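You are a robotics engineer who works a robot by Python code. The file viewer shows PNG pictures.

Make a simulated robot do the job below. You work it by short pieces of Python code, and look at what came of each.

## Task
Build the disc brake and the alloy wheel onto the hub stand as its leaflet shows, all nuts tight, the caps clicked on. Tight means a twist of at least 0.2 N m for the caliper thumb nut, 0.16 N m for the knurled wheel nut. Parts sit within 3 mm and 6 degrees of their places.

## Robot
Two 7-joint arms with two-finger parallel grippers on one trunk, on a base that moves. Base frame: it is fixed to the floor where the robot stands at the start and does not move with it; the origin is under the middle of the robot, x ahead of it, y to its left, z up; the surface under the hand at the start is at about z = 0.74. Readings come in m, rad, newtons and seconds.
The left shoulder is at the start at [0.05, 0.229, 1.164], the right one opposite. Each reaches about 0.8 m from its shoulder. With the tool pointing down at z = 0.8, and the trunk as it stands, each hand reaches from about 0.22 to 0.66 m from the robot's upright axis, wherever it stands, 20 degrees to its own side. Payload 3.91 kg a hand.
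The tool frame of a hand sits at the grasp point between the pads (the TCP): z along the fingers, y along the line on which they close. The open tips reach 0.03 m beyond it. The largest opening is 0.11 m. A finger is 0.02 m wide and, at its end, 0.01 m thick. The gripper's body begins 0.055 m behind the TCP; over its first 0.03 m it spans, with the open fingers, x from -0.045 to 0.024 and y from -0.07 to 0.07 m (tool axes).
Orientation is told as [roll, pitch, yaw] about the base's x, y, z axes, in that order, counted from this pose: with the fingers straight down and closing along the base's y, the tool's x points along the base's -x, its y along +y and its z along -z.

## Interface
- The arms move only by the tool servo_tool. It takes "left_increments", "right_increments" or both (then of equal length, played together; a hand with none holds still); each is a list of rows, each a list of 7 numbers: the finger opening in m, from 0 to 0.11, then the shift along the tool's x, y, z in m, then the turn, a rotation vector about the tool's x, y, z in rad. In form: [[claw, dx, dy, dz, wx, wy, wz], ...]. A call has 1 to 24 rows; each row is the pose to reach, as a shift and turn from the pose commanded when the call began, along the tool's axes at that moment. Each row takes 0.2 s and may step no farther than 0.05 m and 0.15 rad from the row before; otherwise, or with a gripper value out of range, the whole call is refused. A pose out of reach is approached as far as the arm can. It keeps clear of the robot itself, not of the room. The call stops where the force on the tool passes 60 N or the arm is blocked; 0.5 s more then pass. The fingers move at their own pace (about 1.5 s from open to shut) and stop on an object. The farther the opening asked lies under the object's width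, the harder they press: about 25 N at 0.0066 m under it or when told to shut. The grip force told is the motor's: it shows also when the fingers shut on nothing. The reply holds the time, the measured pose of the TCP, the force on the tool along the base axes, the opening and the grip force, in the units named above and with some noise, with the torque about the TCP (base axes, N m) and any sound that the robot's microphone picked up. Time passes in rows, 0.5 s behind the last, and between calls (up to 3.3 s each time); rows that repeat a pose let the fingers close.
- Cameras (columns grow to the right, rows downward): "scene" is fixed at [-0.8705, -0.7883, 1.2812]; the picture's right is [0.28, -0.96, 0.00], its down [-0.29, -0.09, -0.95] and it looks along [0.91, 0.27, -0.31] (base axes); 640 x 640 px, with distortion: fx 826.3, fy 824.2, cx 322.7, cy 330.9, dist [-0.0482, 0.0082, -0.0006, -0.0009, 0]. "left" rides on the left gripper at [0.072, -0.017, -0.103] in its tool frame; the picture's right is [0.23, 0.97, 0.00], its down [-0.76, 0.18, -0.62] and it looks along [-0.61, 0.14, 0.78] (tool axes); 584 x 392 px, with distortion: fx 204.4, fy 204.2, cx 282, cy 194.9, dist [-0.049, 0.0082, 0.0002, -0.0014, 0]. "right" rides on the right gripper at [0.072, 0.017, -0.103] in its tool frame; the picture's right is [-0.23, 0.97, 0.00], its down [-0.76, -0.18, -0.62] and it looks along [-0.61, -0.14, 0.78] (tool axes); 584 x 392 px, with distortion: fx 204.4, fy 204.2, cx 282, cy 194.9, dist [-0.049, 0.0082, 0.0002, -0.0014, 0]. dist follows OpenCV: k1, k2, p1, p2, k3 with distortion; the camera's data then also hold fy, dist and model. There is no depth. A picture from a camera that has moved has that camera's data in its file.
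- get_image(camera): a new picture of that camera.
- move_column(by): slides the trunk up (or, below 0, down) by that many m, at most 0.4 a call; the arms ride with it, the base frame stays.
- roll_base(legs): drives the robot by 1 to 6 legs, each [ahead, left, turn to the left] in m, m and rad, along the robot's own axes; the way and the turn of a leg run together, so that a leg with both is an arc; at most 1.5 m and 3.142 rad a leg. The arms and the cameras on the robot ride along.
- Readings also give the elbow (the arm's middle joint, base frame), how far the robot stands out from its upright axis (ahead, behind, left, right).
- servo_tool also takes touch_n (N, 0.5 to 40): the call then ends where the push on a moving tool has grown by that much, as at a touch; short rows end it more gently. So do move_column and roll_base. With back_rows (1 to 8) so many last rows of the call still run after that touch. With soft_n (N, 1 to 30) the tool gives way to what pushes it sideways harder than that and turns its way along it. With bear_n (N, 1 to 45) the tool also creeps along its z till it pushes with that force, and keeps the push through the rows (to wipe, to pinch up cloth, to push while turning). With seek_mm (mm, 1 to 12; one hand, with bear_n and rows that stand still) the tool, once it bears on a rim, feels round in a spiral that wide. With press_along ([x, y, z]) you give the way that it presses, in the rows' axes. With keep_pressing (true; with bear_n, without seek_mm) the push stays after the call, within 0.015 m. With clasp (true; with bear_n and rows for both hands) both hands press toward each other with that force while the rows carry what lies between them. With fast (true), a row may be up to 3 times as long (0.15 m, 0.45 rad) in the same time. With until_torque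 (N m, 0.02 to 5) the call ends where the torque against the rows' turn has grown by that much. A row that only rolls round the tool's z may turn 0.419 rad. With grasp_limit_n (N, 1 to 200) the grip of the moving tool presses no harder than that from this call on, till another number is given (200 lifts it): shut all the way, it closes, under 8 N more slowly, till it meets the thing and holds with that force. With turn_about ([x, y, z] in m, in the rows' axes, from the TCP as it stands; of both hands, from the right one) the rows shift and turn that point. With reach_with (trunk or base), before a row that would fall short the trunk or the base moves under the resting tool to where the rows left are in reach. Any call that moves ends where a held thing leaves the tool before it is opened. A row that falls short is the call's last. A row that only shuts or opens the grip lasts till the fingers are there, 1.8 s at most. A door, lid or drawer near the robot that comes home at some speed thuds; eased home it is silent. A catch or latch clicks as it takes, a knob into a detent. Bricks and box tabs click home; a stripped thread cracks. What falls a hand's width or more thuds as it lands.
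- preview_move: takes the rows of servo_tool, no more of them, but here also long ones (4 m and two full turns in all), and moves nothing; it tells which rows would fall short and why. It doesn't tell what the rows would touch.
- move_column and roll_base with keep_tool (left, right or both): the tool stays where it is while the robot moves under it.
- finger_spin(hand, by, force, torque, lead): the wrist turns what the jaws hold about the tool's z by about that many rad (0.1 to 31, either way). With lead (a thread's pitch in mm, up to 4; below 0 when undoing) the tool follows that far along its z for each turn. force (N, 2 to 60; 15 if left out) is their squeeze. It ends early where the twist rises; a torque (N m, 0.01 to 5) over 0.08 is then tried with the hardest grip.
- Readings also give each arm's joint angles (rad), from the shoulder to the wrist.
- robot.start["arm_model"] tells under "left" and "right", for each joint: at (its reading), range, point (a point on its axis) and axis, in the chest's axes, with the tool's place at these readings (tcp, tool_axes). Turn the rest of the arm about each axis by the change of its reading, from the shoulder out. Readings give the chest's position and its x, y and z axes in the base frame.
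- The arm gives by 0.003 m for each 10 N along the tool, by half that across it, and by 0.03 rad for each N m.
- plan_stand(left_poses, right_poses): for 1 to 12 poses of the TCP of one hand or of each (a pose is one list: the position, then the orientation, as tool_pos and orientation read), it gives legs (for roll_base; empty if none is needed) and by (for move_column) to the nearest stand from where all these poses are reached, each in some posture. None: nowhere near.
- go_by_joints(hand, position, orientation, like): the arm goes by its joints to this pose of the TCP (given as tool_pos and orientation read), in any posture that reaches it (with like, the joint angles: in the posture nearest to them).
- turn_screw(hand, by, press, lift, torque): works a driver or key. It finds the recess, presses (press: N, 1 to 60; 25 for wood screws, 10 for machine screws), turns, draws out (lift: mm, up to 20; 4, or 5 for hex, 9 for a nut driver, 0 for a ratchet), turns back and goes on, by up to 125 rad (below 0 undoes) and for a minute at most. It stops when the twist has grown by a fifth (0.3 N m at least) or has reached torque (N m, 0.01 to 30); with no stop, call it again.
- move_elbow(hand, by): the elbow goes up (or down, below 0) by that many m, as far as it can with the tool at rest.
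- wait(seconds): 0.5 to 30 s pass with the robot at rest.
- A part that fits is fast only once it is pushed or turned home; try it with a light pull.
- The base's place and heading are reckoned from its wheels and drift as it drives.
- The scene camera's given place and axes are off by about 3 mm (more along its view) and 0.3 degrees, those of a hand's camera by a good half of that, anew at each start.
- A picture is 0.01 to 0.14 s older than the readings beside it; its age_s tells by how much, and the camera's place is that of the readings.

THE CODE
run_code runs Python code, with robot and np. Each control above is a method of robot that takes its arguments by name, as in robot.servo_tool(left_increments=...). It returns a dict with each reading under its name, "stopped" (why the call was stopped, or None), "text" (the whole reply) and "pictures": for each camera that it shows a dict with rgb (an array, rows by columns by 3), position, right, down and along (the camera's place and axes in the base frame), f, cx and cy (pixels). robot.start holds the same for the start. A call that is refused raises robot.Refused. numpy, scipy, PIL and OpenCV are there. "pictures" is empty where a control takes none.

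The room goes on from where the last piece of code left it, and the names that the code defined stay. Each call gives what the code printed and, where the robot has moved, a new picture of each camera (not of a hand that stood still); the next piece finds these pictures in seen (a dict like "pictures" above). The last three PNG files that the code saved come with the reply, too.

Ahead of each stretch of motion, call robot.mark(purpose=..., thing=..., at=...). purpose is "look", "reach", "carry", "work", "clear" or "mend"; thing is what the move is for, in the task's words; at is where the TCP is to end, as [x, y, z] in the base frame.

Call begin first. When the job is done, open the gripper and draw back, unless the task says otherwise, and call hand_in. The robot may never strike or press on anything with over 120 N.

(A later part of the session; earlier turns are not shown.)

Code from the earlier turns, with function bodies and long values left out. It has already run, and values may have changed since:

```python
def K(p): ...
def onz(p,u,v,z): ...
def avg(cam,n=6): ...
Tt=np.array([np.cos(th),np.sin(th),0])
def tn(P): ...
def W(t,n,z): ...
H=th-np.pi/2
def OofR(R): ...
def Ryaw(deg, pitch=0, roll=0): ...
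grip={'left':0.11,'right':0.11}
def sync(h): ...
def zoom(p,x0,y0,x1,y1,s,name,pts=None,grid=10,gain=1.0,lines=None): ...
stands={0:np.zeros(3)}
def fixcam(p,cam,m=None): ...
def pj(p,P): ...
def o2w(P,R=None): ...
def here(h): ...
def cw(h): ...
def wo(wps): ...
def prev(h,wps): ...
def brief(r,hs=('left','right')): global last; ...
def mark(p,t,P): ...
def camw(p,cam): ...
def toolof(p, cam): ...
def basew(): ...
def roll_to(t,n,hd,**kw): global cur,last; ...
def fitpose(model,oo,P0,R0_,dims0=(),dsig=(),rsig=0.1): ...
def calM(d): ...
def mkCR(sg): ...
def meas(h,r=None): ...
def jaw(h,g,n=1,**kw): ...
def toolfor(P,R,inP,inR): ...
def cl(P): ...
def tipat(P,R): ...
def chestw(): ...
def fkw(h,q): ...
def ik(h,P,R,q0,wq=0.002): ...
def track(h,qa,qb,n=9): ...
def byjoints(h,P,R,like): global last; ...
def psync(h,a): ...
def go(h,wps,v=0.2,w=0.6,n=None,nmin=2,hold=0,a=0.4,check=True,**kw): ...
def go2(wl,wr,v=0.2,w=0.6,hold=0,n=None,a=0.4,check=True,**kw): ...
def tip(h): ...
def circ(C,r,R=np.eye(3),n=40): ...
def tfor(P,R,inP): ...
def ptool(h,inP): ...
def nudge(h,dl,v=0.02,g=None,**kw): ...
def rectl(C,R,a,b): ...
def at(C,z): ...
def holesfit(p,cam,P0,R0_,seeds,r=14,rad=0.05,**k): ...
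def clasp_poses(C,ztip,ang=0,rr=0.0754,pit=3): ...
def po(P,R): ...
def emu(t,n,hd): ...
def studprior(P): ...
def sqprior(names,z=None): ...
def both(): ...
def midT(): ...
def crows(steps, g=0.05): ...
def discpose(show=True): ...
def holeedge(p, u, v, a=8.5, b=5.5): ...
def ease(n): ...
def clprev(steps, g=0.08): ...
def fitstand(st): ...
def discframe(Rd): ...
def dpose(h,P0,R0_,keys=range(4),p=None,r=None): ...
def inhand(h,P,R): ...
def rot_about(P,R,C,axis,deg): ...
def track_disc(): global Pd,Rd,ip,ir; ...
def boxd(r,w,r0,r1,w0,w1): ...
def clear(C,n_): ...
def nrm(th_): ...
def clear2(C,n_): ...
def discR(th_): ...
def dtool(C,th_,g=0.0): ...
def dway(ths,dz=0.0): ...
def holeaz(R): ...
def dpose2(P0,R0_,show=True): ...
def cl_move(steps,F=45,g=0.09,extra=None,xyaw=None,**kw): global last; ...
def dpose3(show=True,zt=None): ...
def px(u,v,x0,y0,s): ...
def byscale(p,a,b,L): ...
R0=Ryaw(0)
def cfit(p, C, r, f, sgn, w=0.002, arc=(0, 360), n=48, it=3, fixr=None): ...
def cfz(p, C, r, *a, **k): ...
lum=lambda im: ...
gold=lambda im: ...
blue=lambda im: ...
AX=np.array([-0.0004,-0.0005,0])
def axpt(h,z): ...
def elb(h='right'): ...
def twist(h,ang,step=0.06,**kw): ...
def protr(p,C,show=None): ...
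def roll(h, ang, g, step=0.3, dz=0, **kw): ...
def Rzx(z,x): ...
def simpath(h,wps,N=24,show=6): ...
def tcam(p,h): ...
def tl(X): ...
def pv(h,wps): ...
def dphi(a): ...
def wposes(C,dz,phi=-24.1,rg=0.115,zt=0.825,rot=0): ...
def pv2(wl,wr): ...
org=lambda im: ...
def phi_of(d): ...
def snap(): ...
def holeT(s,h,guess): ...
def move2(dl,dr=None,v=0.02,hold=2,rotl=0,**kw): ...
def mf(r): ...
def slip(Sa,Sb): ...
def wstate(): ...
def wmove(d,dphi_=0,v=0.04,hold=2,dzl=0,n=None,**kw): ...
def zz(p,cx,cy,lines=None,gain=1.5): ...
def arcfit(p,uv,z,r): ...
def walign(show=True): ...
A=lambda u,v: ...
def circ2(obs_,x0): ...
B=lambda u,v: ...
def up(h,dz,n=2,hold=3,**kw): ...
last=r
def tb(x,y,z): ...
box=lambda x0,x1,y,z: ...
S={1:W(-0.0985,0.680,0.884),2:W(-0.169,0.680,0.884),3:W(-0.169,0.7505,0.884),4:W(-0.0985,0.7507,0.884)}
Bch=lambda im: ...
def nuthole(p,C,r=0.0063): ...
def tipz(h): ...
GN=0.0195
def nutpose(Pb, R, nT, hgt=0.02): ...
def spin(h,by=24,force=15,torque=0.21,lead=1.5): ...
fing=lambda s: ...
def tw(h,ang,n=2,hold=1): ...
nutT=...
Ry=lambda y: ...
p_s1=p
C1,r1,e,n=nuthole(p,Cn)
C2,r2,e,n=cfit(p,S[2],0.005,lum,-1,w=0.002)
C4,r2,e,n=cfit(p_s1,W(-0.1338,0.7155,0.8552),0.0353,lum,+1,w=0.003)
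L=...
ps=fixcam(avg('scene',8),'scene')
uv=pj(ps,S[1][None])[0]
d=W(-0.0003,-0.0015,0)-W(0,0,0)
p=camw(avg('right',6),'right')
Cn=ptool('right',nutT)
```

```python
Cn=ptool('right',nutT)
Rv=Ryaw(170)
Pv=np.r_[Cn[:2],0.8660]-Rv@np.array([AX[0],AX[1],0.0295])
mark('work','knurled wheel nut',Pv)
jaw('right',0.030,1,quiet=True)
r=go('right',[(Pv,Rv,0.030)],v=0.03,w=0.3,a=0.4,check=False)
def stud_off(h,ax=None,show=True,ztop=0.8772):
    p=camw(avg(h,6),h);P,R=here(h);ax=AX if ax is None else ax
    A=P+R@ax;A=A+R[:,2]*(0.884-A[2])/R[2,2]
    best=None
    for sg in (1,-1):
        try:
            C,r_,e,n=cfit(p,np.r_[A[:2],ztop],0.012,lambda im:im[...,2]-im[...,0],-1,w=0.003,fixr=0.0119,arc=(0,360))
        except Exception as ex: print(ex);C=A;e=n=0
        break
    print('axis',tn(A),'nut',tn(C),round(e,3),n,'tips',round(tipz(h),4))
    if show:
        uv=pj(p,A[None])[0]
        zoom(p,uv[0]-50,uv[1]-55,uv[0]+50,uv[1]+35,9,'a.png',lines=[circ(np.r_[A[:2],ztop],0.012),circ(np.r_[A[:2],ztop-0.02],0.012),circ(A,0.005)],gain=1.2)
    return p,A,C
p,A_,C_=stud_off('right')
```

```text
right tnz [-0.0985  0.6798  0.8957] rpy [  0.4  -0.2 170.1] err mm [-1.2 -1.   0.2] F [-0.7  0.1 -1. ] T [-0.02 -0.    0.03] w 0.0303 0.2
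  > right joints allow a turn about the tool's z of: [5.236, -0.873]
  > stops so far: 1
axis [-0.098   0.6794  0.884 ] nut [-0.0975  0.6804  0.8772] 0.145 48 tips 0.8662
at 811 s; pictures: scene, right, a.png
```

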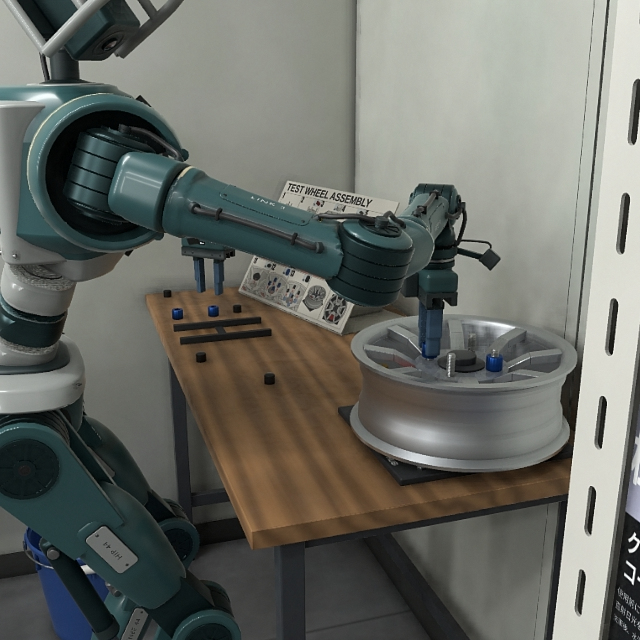

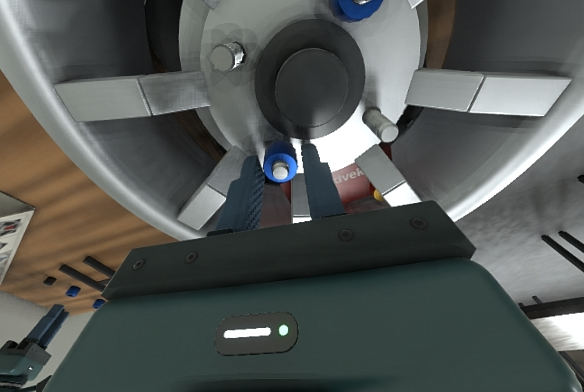

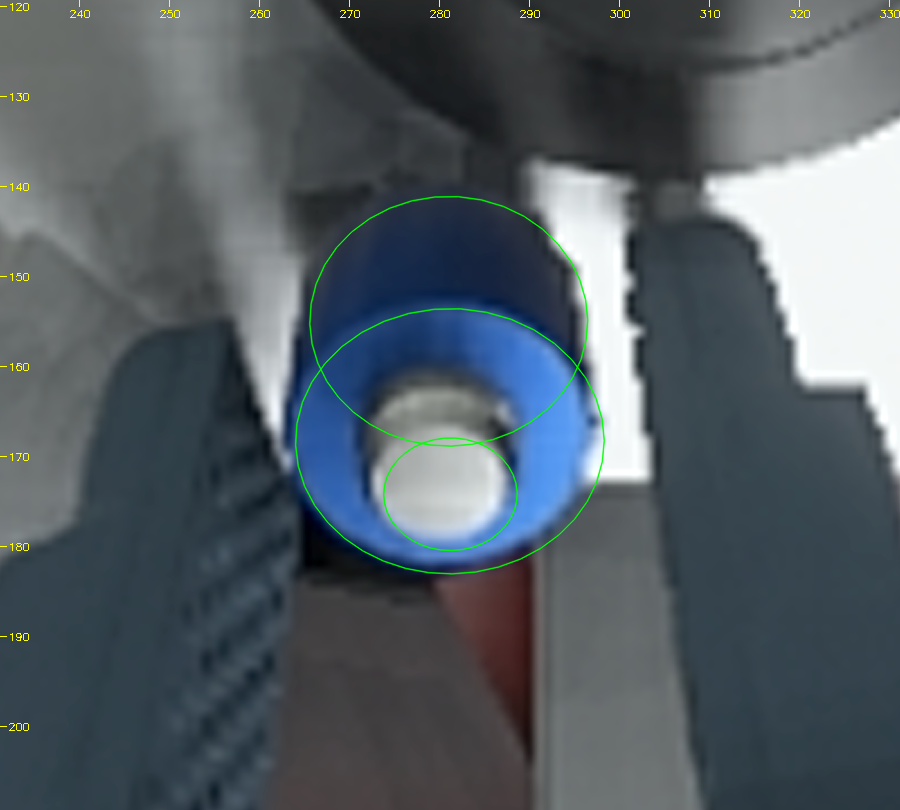

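```python
def yawof(h):
    o=np.degrees(OofR(here(h)[1]))[2]-np.degrees(H);return (o+180)%360-180
def rep(h,r,tag=''):
    ex=[l for l in r['text'].split('\n') if 'heard' in l or 'stopped' in l or 'short' in l or 'allow' in l]
    print(tag,'yaw',round(yawof(h),1),'tn',tn(here(h)[0])[:2],'tips',round(tipz(h),4),'Tz',r[h+'_torque'][2],'F',r[h+'_force'],'w',r[h+'_grip_width'],r[h+'_gripper_force'],'elb z',round(r[h+'_elbow'][2],3),ex)
def stroke(h,ang,g,step=0.35,feed=0.0015,shut=True,**kw):
    if shut: robot.servo_tool(**{h+'_increments':[[g,0,0,0,0,0,0]]})
    n=int(np.ceil(ang/step))
    rows=[[g,0,0,feed*ang/(2*np.pi)*i/n,0,0,ang*i/n] for i in range(1,n+1)]
    r=robot.servo_tool(**{h+'_increments':rows},**kw);sync(h);grip[h]=g;rep(h,r,'stroke');return r
def back(h,ang,ztip,g=0.030,step=0.39,dxy=np.zeros(3)):
    robot.servo_tool(**{h+'_increments':[[g,0,0,0,0,0,0]]})
    dz=tipz(h)-ztip;n=int(np.ceil(ang/step));dl=here(h)[1].T@dxy
    rows=[[g,dl[0],dl[1],dz,0,0,0]] if abs(dz)>0.0008 or np.linalg.norm(dxy)>0.0005 else []
    o=rows[0][1:4] if rows else [0,0,0]
    rows+=[[g,o[0],o[1],o[2],0,0,-ang*i/n] for i in range(1,n+1)]
    r=robot.servo_tool(**{h+'_increments':rows});sync(h);grip[h]=g;rep(h,r,'back');return r
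d=W(0.0007,0.0009,0)-W(0,0,0)
nudge('right',[d],v=0.02,g=GN,hold=2,quiet=True)
r=stroke('right',4.3,GN,feed=0,bear_n=3,shut=False)
r=back('right',4.3,0.8658)
p,A_,C_=stud_off('right',ztop=0.8762)
```

```text
stroke yaw -76.6 tn [-0.0978  0.6792] tips 0.8658 Tz -0.01 F [-0.6, -0.9, 2.9] w 0.0238 14.5 elb z 0.981 ["right joints allow a turn about the tool's z of: [0.873, -5.236]"]
back yaw 170.2 tn [-0.0978  0.6795] tips 0.8668 Tz 0.02 F [0.6, -0.5, -0.5] w 0.03 0.2 elb z 1.082 ["right joints allow a turn about the tool's z of: [5.236, -0.873]"]
axis [-0.0973  0.6792  0.884 ] nut [-0.0971  0.6786  0.8762] 0.138 48 tips 0.8668
at 819 s; pictures: scene, a.png
```

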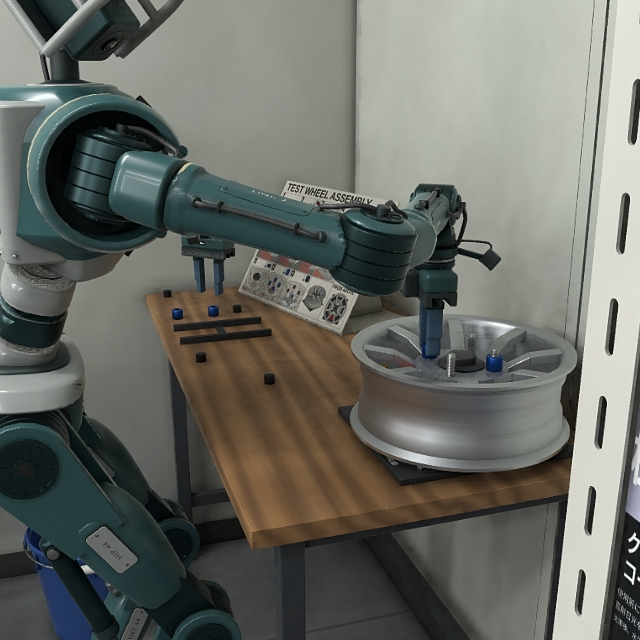

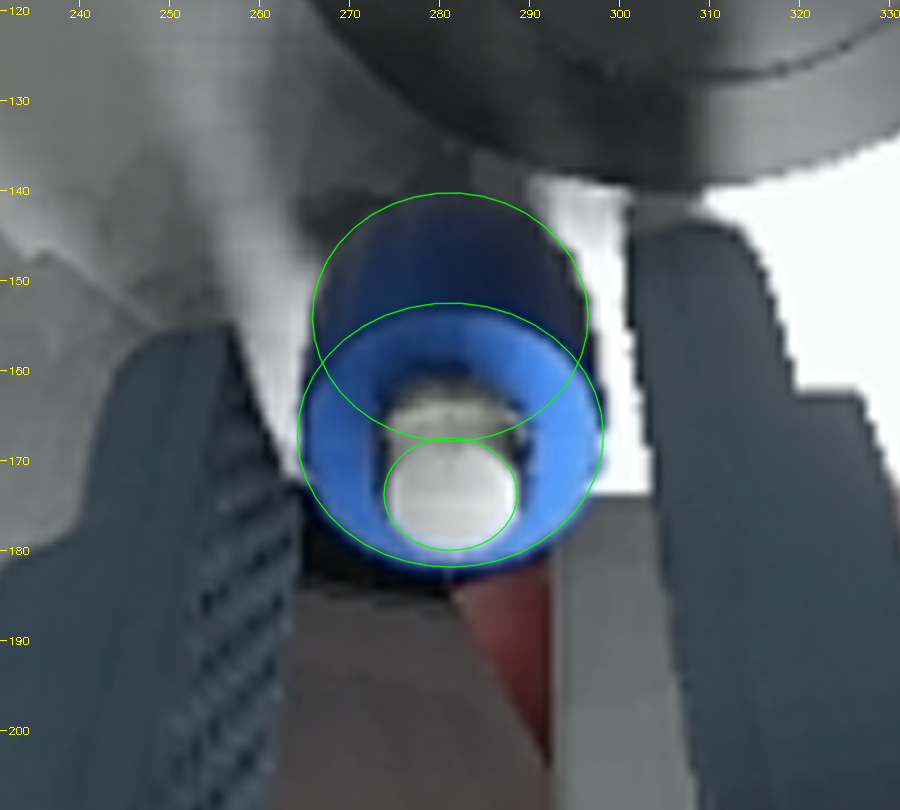

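```python
seated=False
for k in range(3):
    r=stroke('right',4.3,GN,until_torque=0.13)
    if r['stopped'] or r['right_torque'][2]>0.1: seated=True;break
    r=back('right',4.3,0.8650)
if not seated: p,A_,C_=stud_off('right',ztop=0.8731)
```

```text
stroke yaw -76.4 tn [-0.0968  0.6806] tips 0.8653 Tz 0.01 F [0.4, -2.2, -0.2] w 0.0241 14.5 elb z 1.028 ["right joints allow a turn about the tool's z of: [0.873, -5.236]"]
back yaw 170.1 tn [-0.0974  0.6809] tips 0.864 Tz -0.01 F [-0.6, -0.2, -0.9] w 0.0305 0.0 elb z 1.084 ["right joints allow a turn about the tool's z of: [5.236, -0.873]"]
stroke yaw -76.5 tn [-0.0981  0.6811] tips 0.8637 Tz 0.03 F [-1.3, -3.5, -0.4] w 0.0243 15.1 elb z 1.026 ["right joints allow a turn about the tool's z of: [0.873, -5.236]"]
back yaw 170.2 tn [-0.0976  0.6797] tips 0.8649 Tz 0.02 F [0.5, -0.3, -1.1] w 0.0303 0.0 elb z 1.088 ["right joints allow a turn about the tool's z of: [5.236, -0.873]"]
stroke yaw -76.5 tn [-0.0984  0.6801] tips 0.8641 Tz 0.04 F [0.1, -4.9, -0.2] w 0.0239 14.8 elb z 1.024 ["right joints allow a turn about the tool's z of: [0.873, -5.236]"]
back yaw 170.3 tn [-0.0975  0.6789] tips 0.8636 Tz -0.03 F [0.4, -0.4, 1.1] w 0.0298 0.1 elb z 1.086 ["right joints allow a turn about the tool's z of: [5.236, -0.873]"]
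axis [-0.0969  0.6786  0.884 ] nut [-0.0972  0.6791  0.8731] 0.325 47 tips 0.8636
at 843 s; pictures: scene, a.png
```

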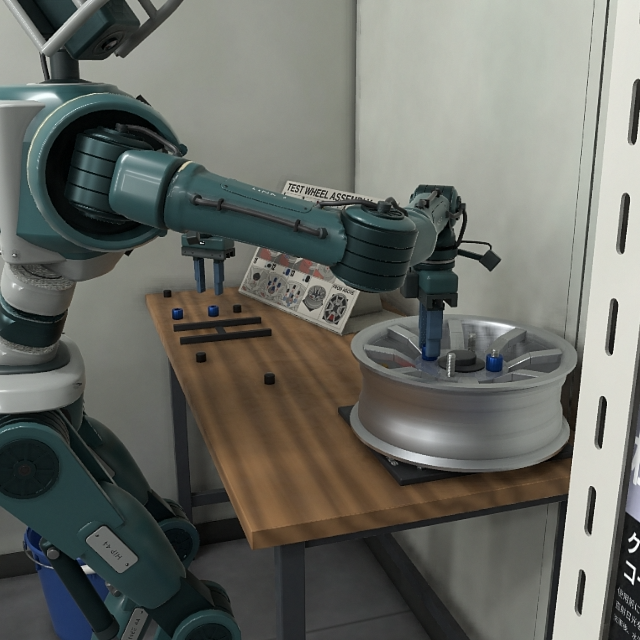

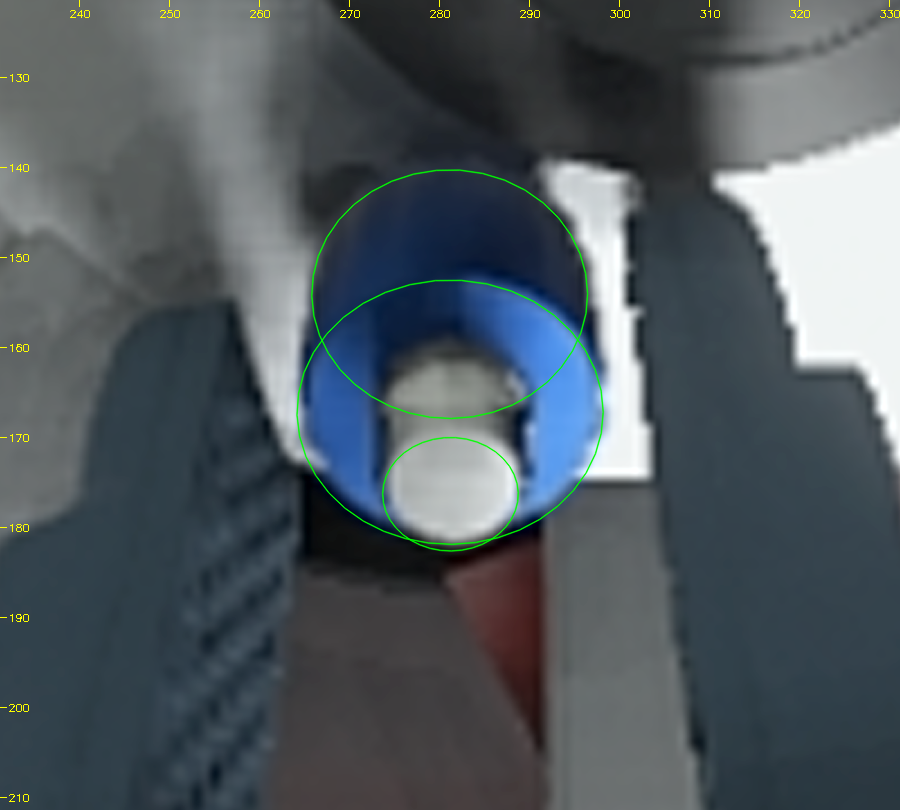

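```python
def finish(h,ang=3.6,step=0.15):
    r=stroke(h,ang,0.0,step=step,feed=0.0010,until_torque=0.15)
    if not r['stopped']: return r
    for k in range(3):
        r=tw(h,0.12 if k==0 else 0.1)
        if r[h+'_torque'][2]>=0.205: break
    return r
r=finish('right')
```

```text
stroke yaw 82.1 tn [-0.0969  0.6809] tips 0.8634 Tz -0.25 F [-0.1, -0.2, 0.1] w 0.0233 24.9 elb z 1.072 ["right joints allow a turn about the tool's z of: [3.665, -2.443]", 'stopped in row 12 (right hand): the torque grew by the amount asked; the commanded pose is now the measured one']
yaw 75.88 Tz 0.23 F [-2.2, -1.2, 0.2] w 0.0233 []
at 847 s; pictures: scene, right
```

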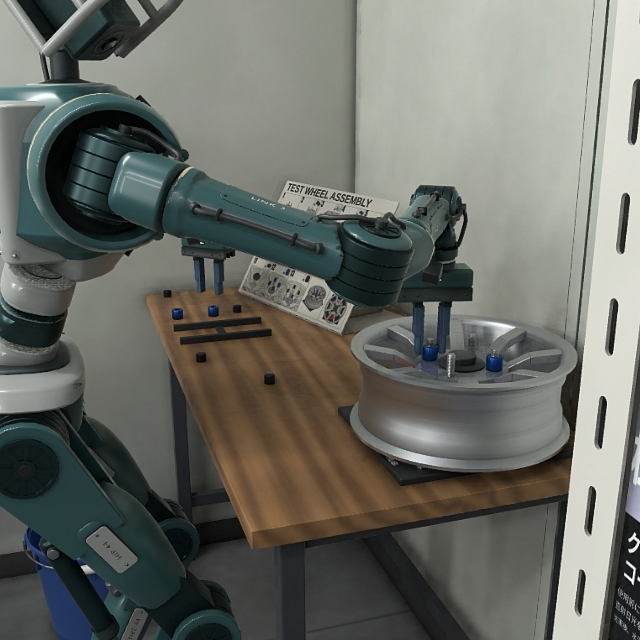

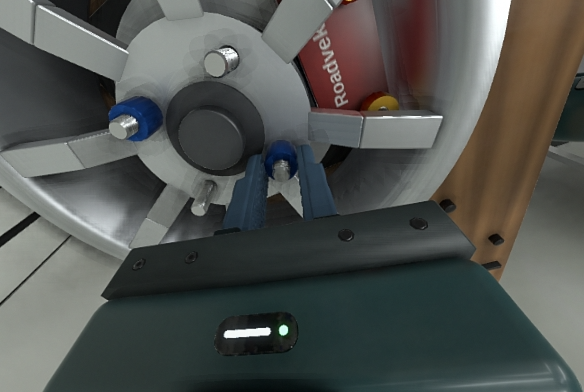

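```python
p=camw(avg('left',8),'left');p_bA2=p
bA=W(0.599,0.479,0.76);bB=W(0.601,0.399,0.76)
for nm,C in (('bA',bA),('bB',bB)):
    uv=pj(p,C[None])[0];print(uv)
    try:
        C1,r1,e,n=nuthole(p,C);C1,r1,e,n=nuthole(p,C1);print(nm,tn(C1),round(r1,5),round(e,3),n);globals()[nm+'m']=C1
    except Exception as ex: print(ex)
print(tn(here('left')[0]),yawof('left'))
zoom(p,150,30,450,230,4,'a.png',lines=[circ(bAm,0.012),circ(bAm,0.0062),circ(bBm,0.012)],gain=1.4)
```

```text
[278.57   145.9278]
bA [0.6    0.4804 0.76  ] 0.00596 0.057 48
[368.3474  98.4698]
bB [0.6031 0.4004 0.76  ] 0.00604 0.073 48
[0.5986 0.4746 0.8233] 45.38278444672048
at 847 s; pictures: a.png
```

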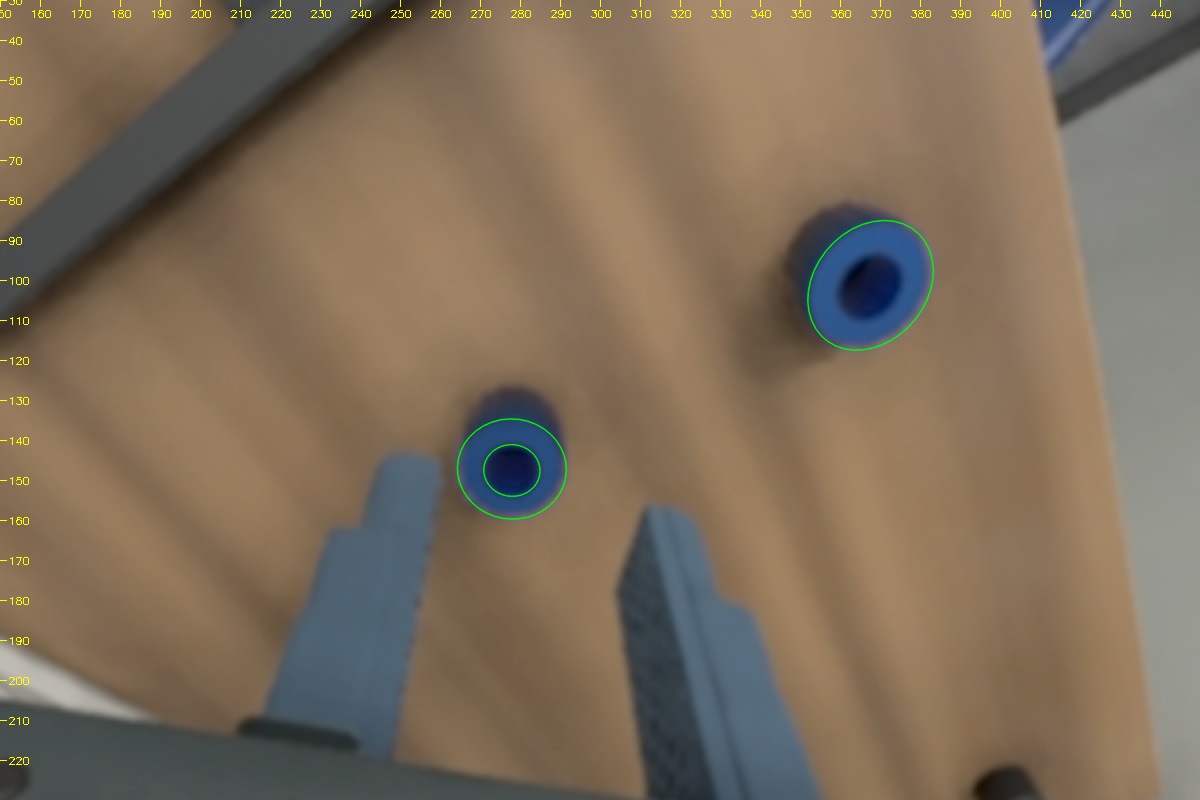

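```python
PR,RR=cw('right')
parkR=(tipat(W(-0.19,0.47,0.93),R0),R0,0.03)
for hd in (-20,-23,-26):
    E=emu(0.0375,0.160,hd)
    for s in (2,4):
        out=[]
        for ya,yb in ((250,5),(220,-25),(190,-55)):
            wl=[(tipat(W(0.30,0.48,0.92),Ryaw(100)),Ryaw(100),0.02)]+[E(tipat(S[s]+[0,0,z],Ryaw(y)),Ryaw(y),0.02) for z,y in ((0.05,(100+ya)/2),(0.045,ya),(-0.02,ya),(-0.02,(ya+yb)/2),(-0.02,yb))]
            wr=[(PR+[0,0,0.06],RR,0.03)]+[parkR]*5
            out.append(pv2(wl,wr)[:70])
        print(hd,s,out)
```

```text
-20 2 ['left hand would fall short: row 3, 4, 5 (row 3: joint 7 at its end (1 ', 'left hand would fall short: row 3, 4, 5 (row 3: joint 7 at its end (1 ', 'ok']
-20 4 ['left hand would fall short: row 3, 4, 5 (row 3: joint 7 at its end (1 ', 'left hand would fall short: row 3, 4, 5 (row 3: joint 7 at its end (1 ', 'ok']
-23 2 ['left hand would fall short: row 3, 4, 5 (row 3: joint 7 at its end (1 ', 'left hand would fall short: row 3, 4, 5 (row 3: joint 7 at its end (1 ', 'ok']
-23 4 ['left hand would fall short: row 3, 4, 5 (row 3: joint 7 at its end (1 ', 'left hand would fall short: row 3, 4, 5 (row 3: joint 7 at its end (1 ', 'ok']
-26 2 ['left hand would fall short: row 3, 4, 5 (row 3: joint 7 at its end (1 ', 'left hand would fall short: row 3, 4, 5 (row 3: joint 7 at its end (1 ', 'ok']
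-26 4 ['left hand would fall short: row 3, 4, 5 (row 3: joint 7 at its end (1 ', 'left hand would fall short: row 3, 4, 5 (row 3: joint 7 at its end (1 ', 'ok']
at 847 s; pictures: scene
```

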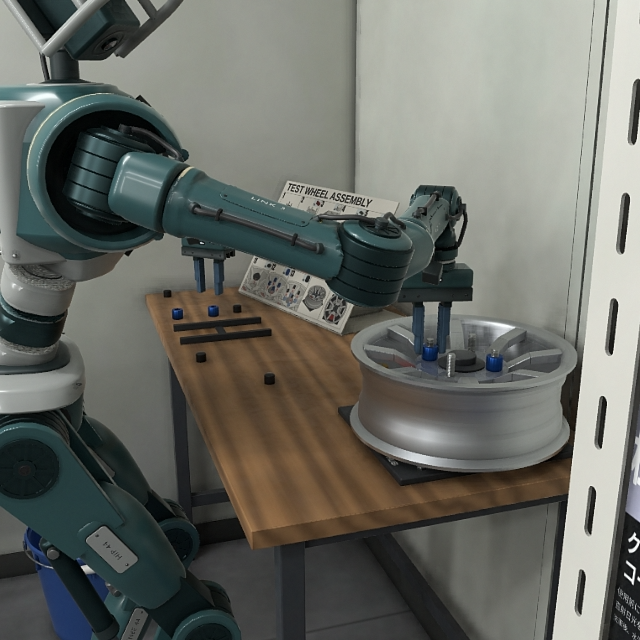

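```python
for hd in (-20,-23):
    E=emu(0.0375,0.160,hd)
    for s in (2,4):
        out=[]
        for ya,yb in ((170,-76),(150,-96),(130,-116)):
            wl=[(tipat(W(0.30,0.48,0.92),Ryaw(70)),Ryaw(70),0.02)]+[E(tipat(S[s]+[0,0,z],Ryaw(y)),Ryaw(y),0.02) for z,y in ((0.05,(70+ya)/2),(0.045,ya),(-0.02,ya),(-0.02,(ya+yb)/2),(-0.02,yb))]
            wr=[(PR+[0,0,0.06],RR,0.03)]+[parkR]*5
            out.append(pv2(wl,wr)[:70])
        print(hd,s,out)
    for nm,C,ys in (('bB',W(0.603,0.400,0.747),(45,90)),('cap3',W(0.565,0.53,0.742),(0,45,90)),('cap4',W(0.785,0.398,0.742),(45,90)),('cap2',W(0.312,0.3996,0.742),(-30,45)),('cap1',W(0.1626,0.4947,0.742),(-30,30))):
        print(hd,nm,[pv2([E(tipat(C+[0,0,z],Ryaw(y)),Ryaw(y),0.03) for z in (0.08,0)],[(PR+[0,0,0.06],RR,0.03),parkR])[:90] for y in ys])
```

```text
-20 2 ['left hand would fall short: row 6 (row 6: joint 7 at its end (1 is at ', 'left hand would fall short: row 6 (row 6: joint 7 at its end (1 is at ', 'left hand would fall short: row 6 (row 6: joint 7 at its end (1 is at ']
-20 4 ['left hand would fall short: row 6 (row 6: joint 7 at its end (1 is at ', 'left hand would fall short: row 6 (row 6: joint 7 at its end (1 is at ', 'left hand would fall short: row 6 (row 6: joint 7 at its end (1 is at ']
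-20 bB ['ok', 'ok']
-20 cap3 ['left hand would fall short: row 1, 2 (row 1: joint 7 at its end (1 is at the shoulder); sh', 'ok', 'ok']
-20 cap4 ['left hand would fall short: row 1, 2 (row 1: joint 7 at its end (1 is at the shoulder); sh', 'ok']
-20 cap2 ['left hand would fall short: row 1, 2 (row 1: joint 4 at its end (1 is at the shoulder); sh', 'left hand would fall short: row 1, 2 (row 1: joint 4 at its end (1 is at the shoulder); sh']
-20 cap1 ['ok', 'ok']
-23 2 ['left hand would fall short: row 6 (row 6: joint 7 at its end (1 is at ', 'left hand would fall short: row 6 (row 6: joint 7 at its end (1 is at ', 'left hand would fall short: row 6 (row 6: joint 7 at its end (1 is at ']
-23 4 ['left hand would fall short: row 6 (row 6: joint 7 at its end (1 is at ', 'left hand would fall short: row 6 (row 6: joint 7 at its end (1 is at ', 'left hand would fall short: row 6 (row 6: joint 7 at its end (1 is at ']
-23 bB ['ok', 'ok']
-23 cap3 ['left hand would fall short: row 1, 2 (row 1: joint 7 at its end (1 is at the shoulder); sh', 'ok', 'ok']
-23 cap4 ['left hand would fall short: row 1, 2 (row 1: joint 7 at its end (1 is at the shoulder); sh', 'ok']
-23 cap2 ['left hand would fall short: row 1, 2 (row 1: joint 4 at its end (1 is at the shoulder); sh', 'left hand would fall short: row 1, 2 (row 1: joint 4 at its end (1 is at the shoulder); sh']
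-23 cap1 ['ok', 'ok']
at 847 s; pictures: scene
```

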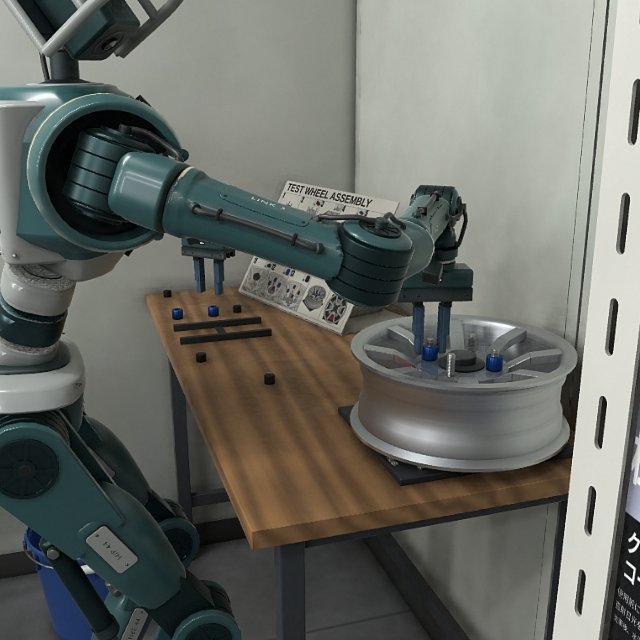

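```python
AXh={'right':AX,'left':np.array([0,0.0006,0])}
def axp(h,z):
    P,R=here(h);P=P+R@AXh[h];return P+R[:,2]*(z-P[2])/R[2,2]
mark('clear','knurled wheel nut',parkR[0])
jaw('right',0.030,1,quiet=True);sync('right');sync('left')
PR,RR=cw('right');PL,RL=cw('left')
d=bAm-axp('left',0.76);d[2]=0
print(tn(d+W(0,0,0))-tn(W(0,0,0)))
zt=tipz('left')
mark('reach','knurled wheel nut',PL+d+[0,0,0.7475-zt])
r=go2([(PL+d+[0,0,-0.018],RL,0.036),(PL+d+[0,0,0.7475-zt],RL,0.036)],[(PR+[0,0,0.055],RR,0.03),(tipat(W(-0.14,0.58,0.93),Ryaw(40)),Ryaw(40),0.03),parkR],v=0.16,w=0.7,a=0)
p=camw(avg('left',8),'left')
C1,r1,e,n=nuthole(p,bAm);C1,r1,e,n=nuthole(p,C1);print(tn(C1),r1,e,n,'axis',tn(axp('left',0.76)),tipz('left'))
P,R=here('left');print('in tool',np.round(R.T@(C1-P),4))
uv=pj(p,C1[None])[0]
zoom(p,uv[0]-50,uv[1]-45,uv[0]+50,uv[1]+45,9,'a.png',lines=[circ(C1,0.012),circ(C1,0.0062),circ(C1-[0,0,0.02],0.012)],gain=1.4);
```

```text
[0.0009 0.006  0.    ]
left tnz [0.5985 0.4801 0.7768] rpy [-0.1 -0.  45.5] err mm [-1.2 -0.5 -0.2] F [ 0.3 -0.2  0.9] T [0.02 0.02 0.02] w 0.0361 0.0
right tnz [-0.1893  0.4677  0.9603] rpy [0.2 0.2 0.2] err mm [ 0.6 -2.3  0.8] F [ 0.2 -0.8  0.3] T [ 0.05 -0.    0.04] w 0.0306 0.0
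  > left joints allow a turn about the tool's z of: [0.524, -5.236]
  > right joints allow a turn about the tool's z of: [1.745, -4.189]
  > stops so far: 1
[0.5993 0.4796 0.76  ] 0.006171082090836474 0.0481226975571048 48 axis [0.5989 0.4797 0.76  ] 0.7472651412368817
in tool [-0.0002  0.001   0.0168]
at 850 s; pictures: scene, right, left, a.png
```

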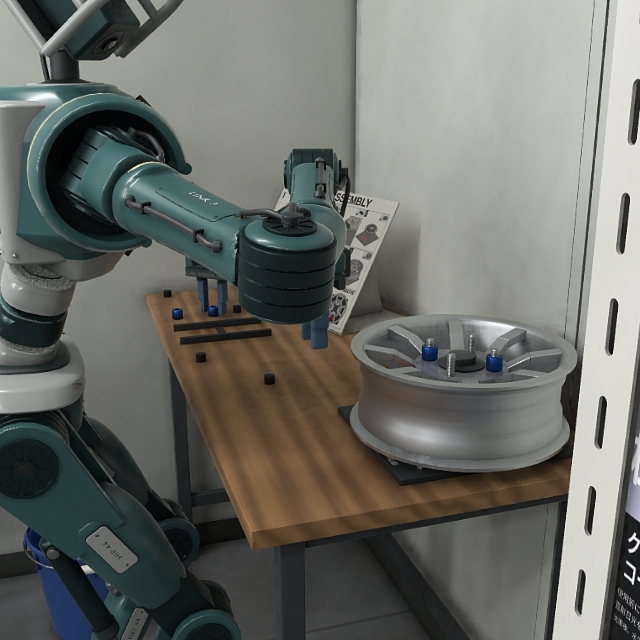

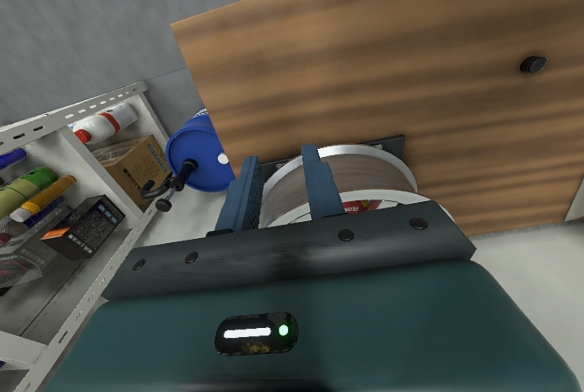

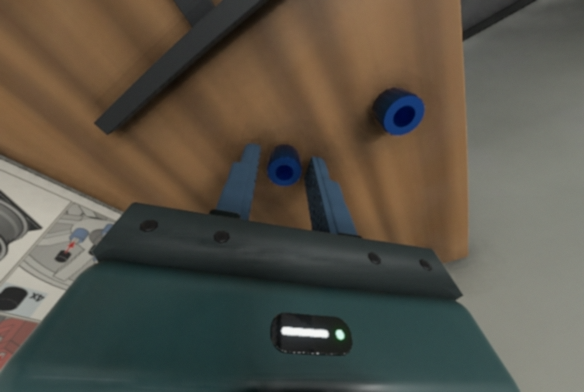

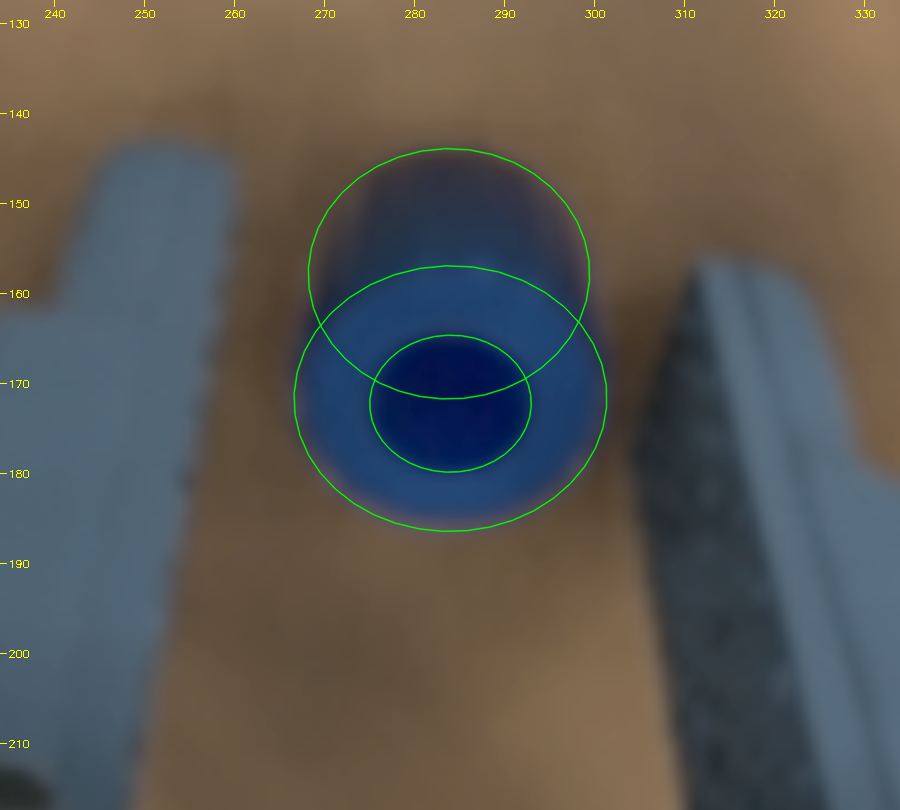

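```python
r=jaw('left',GN,2)
p=camw(avg('left',8),'left');C1,r1,e,n=nuthole(p,C1);P,R=here('left');nutT=R.T@(C1-P);print('in tool',np.round(nutT,4),r1,e)
assert 0.022<r['left_grip_width']<0.026
mark('carry','knurled wheel nut',nutpose(S[4]-[0,0,0.027],Ryaw(188),nutT))
P,R=cw('left')
r=go('left',[(P+[0,0,0.06],R,GN),(tipat(W(0.50,0.475,0.88),Ryaw(70)),Ryaw(70),GN),(tipat(W(0.30,0.48,0.93),Ryaw(130)),Ryaw(130),GN)],v=0.11,w=0.7)
roll_to(0.0375,0.160,-21)
```

```text
left tnz [0.5985 0.48   0.7767] rpy [-0.1  0.  45.5] err mm [-1.1 -0.6 -0.3] F [ 0.7 -0.5 -0.3] T [0.01 0.01 0.  ] w 0.0236 14.7
  > left_mean force: [0.04, 0.14, 0.15]
  > right_mean force: [0.14, 0.09, -0.2]
  > left joints allow a turn about the tool's z of: [0.524, -5.236]
  > stops so far: 1
in tool [-0.0004  0.0006  0.0167] 0.006147834411639401 0.09271623375664606
left tnz [0.3001 0.4798 0.9586] rpy [  0.1  -0.1 129.8] err mm [ 0.1 -0.2 -0.9] F [ 0.6  0.2 -0.2] T [-0.04  0.01  0.  ] w 0.0236 14.3
  > left joints allow a turn about the tool's z of: [3.142, -2.793]
  > stops so far: 1
left tnz [0.2239 0.5315 0.9595] rpy [ -0.   -0.1 117.1] err mm [0. 0. 0.] F [ 0.3 -0.3  0. ] T [-0.   -0.01  0.03] w 0.0236 15.1
right tnz [-0.2509  0.4108  0.9599] rpy [  0.3   0.2 -12.4] err mm [0. 0. 0.] F [ 0.  -0.7  1. ] T [0.   0.01 0.02] w 0.0306 0.0
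  > stops so far: 2
  > stopped in leg 1: the robot was blocked (the scanner: something stands in the base's way); the commanded pose is now the measured one
STOPPED stopped in leg 1: the robot was blocked (the scanner: something stands in the base's way); the commanded pose is now the measured one
base [0.0392 0.1611 0.    ] -8.619760407878877 stand 6
at 860 s; pictures: scene, right, left
```

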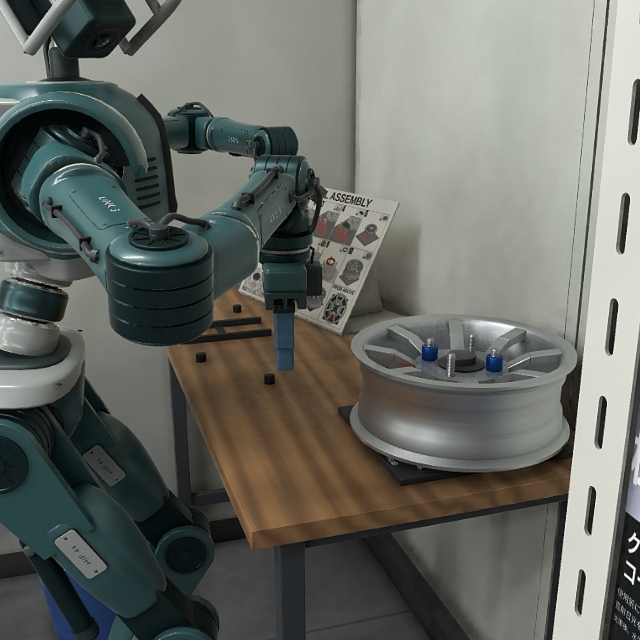

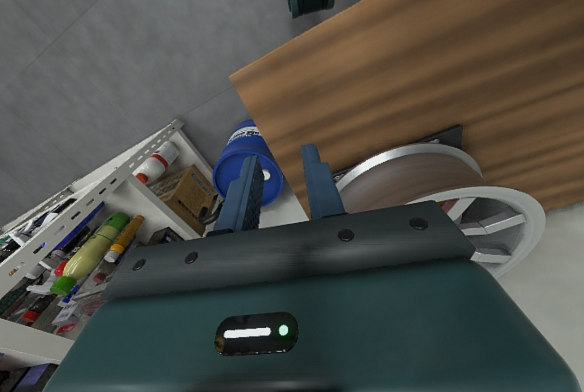

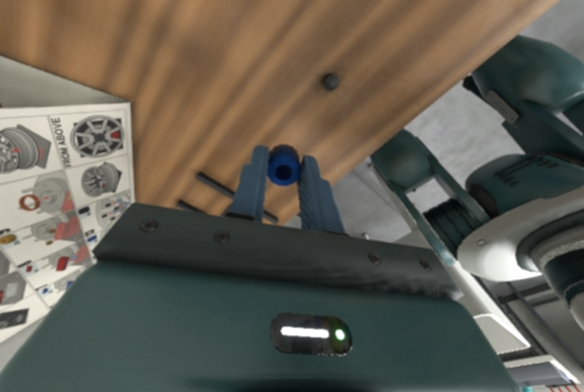

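```python
print(robot.start['stands out'],last['stands out'])
print({k:(np.round(v,4)) for k,v in stands.items()})
pr=camw(avg('right',6),'right');pl=camw(avg('left',6),'left');ps=fixcam(avg('scene',6),'scene')
b,h=basew();fw=np.array([np.cos(h),np.sin(h),0]);lf=np.array([-np.sin(h),np.cos(h),0])
def rect(a,bk,w,z):
    c=[(a,w),(a,-w),(-bk,-w),(-bk,w),(a,w)];out=[]
    for (x0,y0),(x1,y1) in zip(c[:-1],c[1:]):
        for s in np.linspace(0,1,15): out.append(b+fw*(x0+(x1-x0)*s)+lf*(y0+(y1-y0)*s)+[0,0,z])
    return out
leg=[W(-0.234,0.382,z) for z in np.linspace(0,0.7,8)]
zoom(pr,150,0,450,150,4,'a.png',lines=[rect(0.27,0.295,0.24,0.1)[10:36],leg],gain=1.5)
zoom(pl,334,20,584,330,3.5,'b.png',gain=1.8)
zoom(ps,0,400,400,640,3,'c.png',gain=1.8,lines=[leg]);
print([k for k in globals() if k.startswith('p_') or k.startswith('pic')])
```

```text
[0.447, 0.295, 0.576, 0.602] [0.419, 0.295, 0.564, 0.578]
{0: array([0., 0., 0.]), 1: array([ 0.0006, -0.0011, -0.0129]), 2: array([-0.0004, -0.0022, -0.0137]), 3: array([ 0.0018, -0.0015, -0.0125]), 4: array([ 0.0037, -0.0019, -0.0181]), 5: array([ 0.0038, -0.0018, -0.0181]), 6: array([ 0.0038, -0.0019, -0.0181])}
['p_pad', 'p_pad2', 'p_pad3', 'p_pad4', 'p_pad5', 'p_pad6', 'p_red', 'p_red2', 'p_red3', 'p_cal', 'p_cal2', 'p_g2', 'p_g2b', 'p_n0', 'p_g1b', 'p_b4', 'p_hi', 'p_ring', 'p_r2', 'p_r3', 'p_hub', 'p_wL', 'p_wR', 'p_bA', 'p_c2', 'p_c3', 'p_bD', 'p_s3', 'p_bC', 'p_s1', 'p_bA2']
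at 860 s; pictures: a.png, b.png, c.png
```

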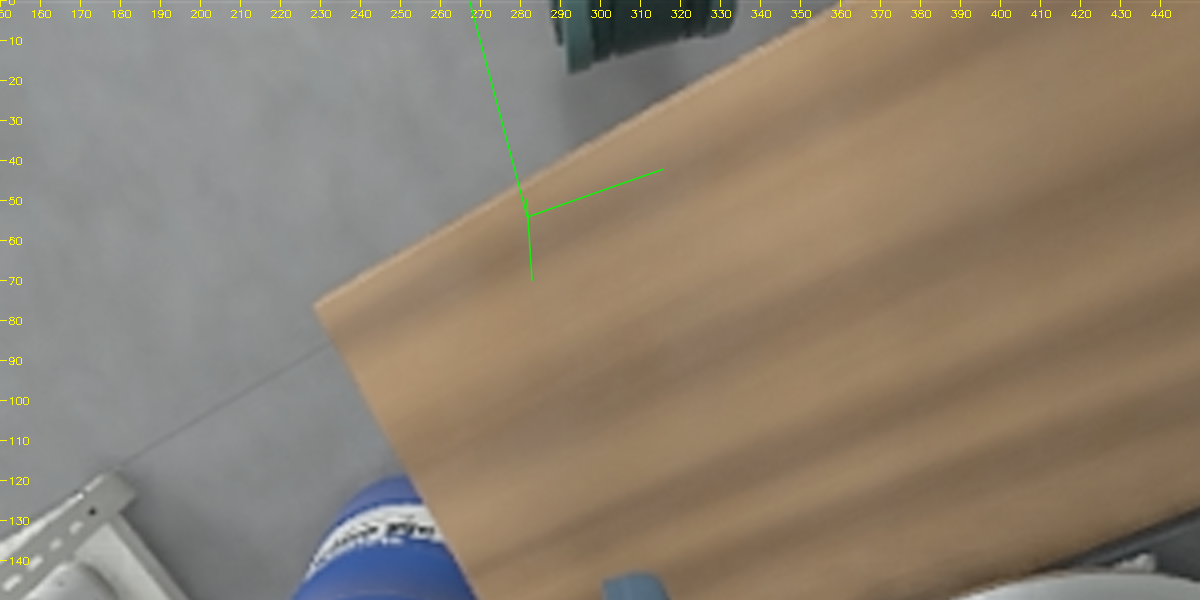

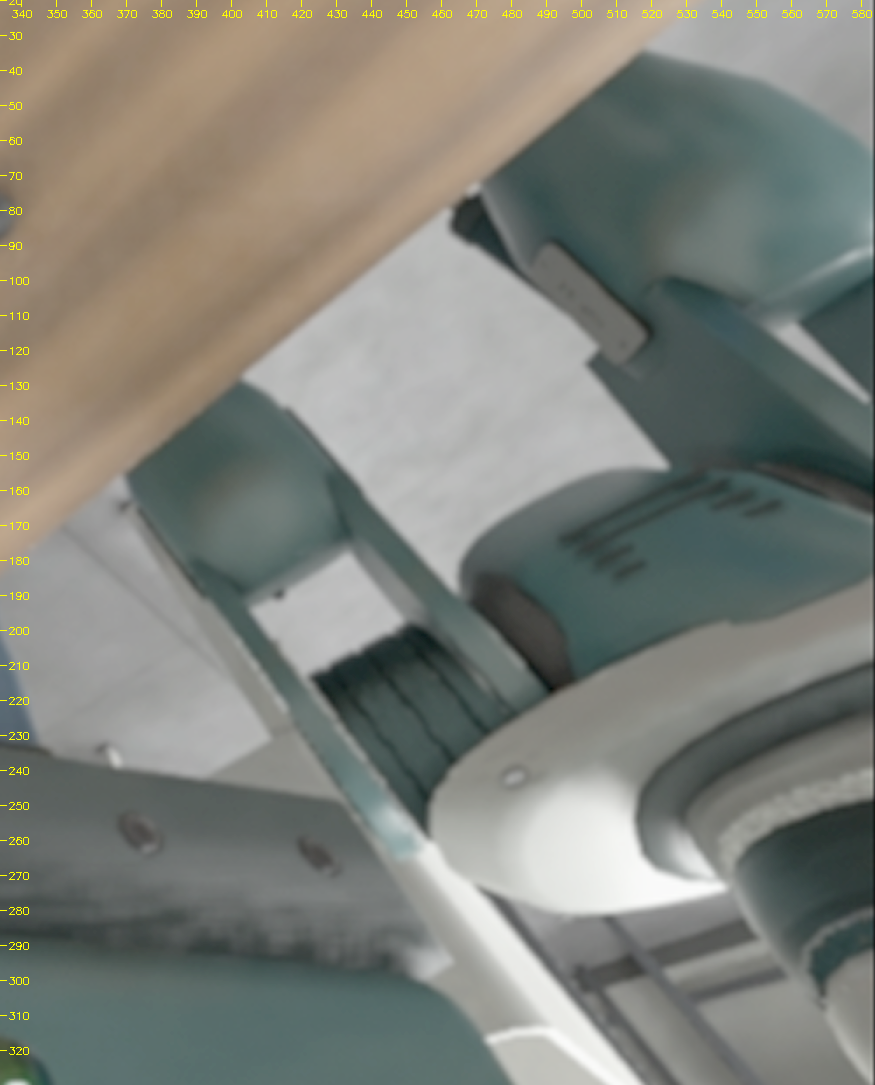

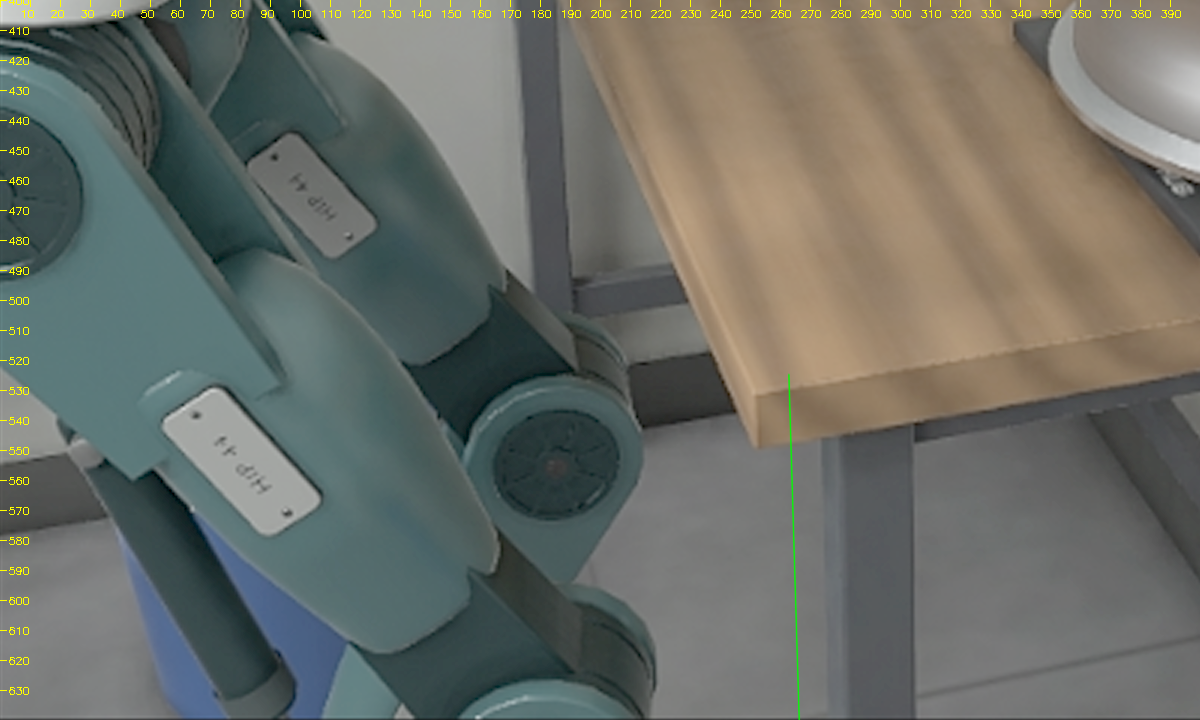

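```python
def onplane(p,uv,P0,nrm):
    X1=onz(p,uv,0.0) if True else None
    o=p['position'];dv=np.ravel(X1)-o
    return o+dv*((P0-o)@nrm)/(dv@nrm)
def toB(X): d=X-b;return np.round([d@fw,d@lf,X[2]],3)
try:
    for l in (0.05,0.08,0.11): print('left knee inner',l,toB(onplane(ps,(185.5,555.5),b+lf*l,lf)),toB(onplane(ps,(214,555),b+lf*l,lf)))
    for l in (-0.14,-0.17,-0.2,-0.23): print('right knee outer top',l,toB(onplane(ps,(186,627),b+lf*l,lf)))
    for z in (0.1,0.25,0.3,0.35,0.4): print('pr',z,toB(np.ravel(onz(pr,(292.5,18),z))),toB(np.ravel(onz(pr,(334,8),z))))
    for l in (0.08,0.12,0.16): print('left thigh',l,[toB(onplane(ps,uv,b+lf*l,lf)) for uv in ((125,420),(150,450),(168,490))])
    for l in (-0.08,-0.12,-0.16): print('right thigh',l,[toB(onplane(ps,uv,b+lf*l,lf)) for uv in ((60,440),(105,490),(140,525),(165,580))])
    for t in (-0.234,-0.25): print('leg',t,tn(onplane(ps,(274,600),W(t,0,0),Tt)),tn(onplane(ps,(280,600),W(t-0.04,0,0),Tt)),tn(onplane(ps,(305,600),W(t-0.04,0,0),Tt)))
except Exception as e: print(e)
```

```text
onz() missing 1 required positional argument: 'z'
at 860 s; pictures: none, as the robot has not moved
```

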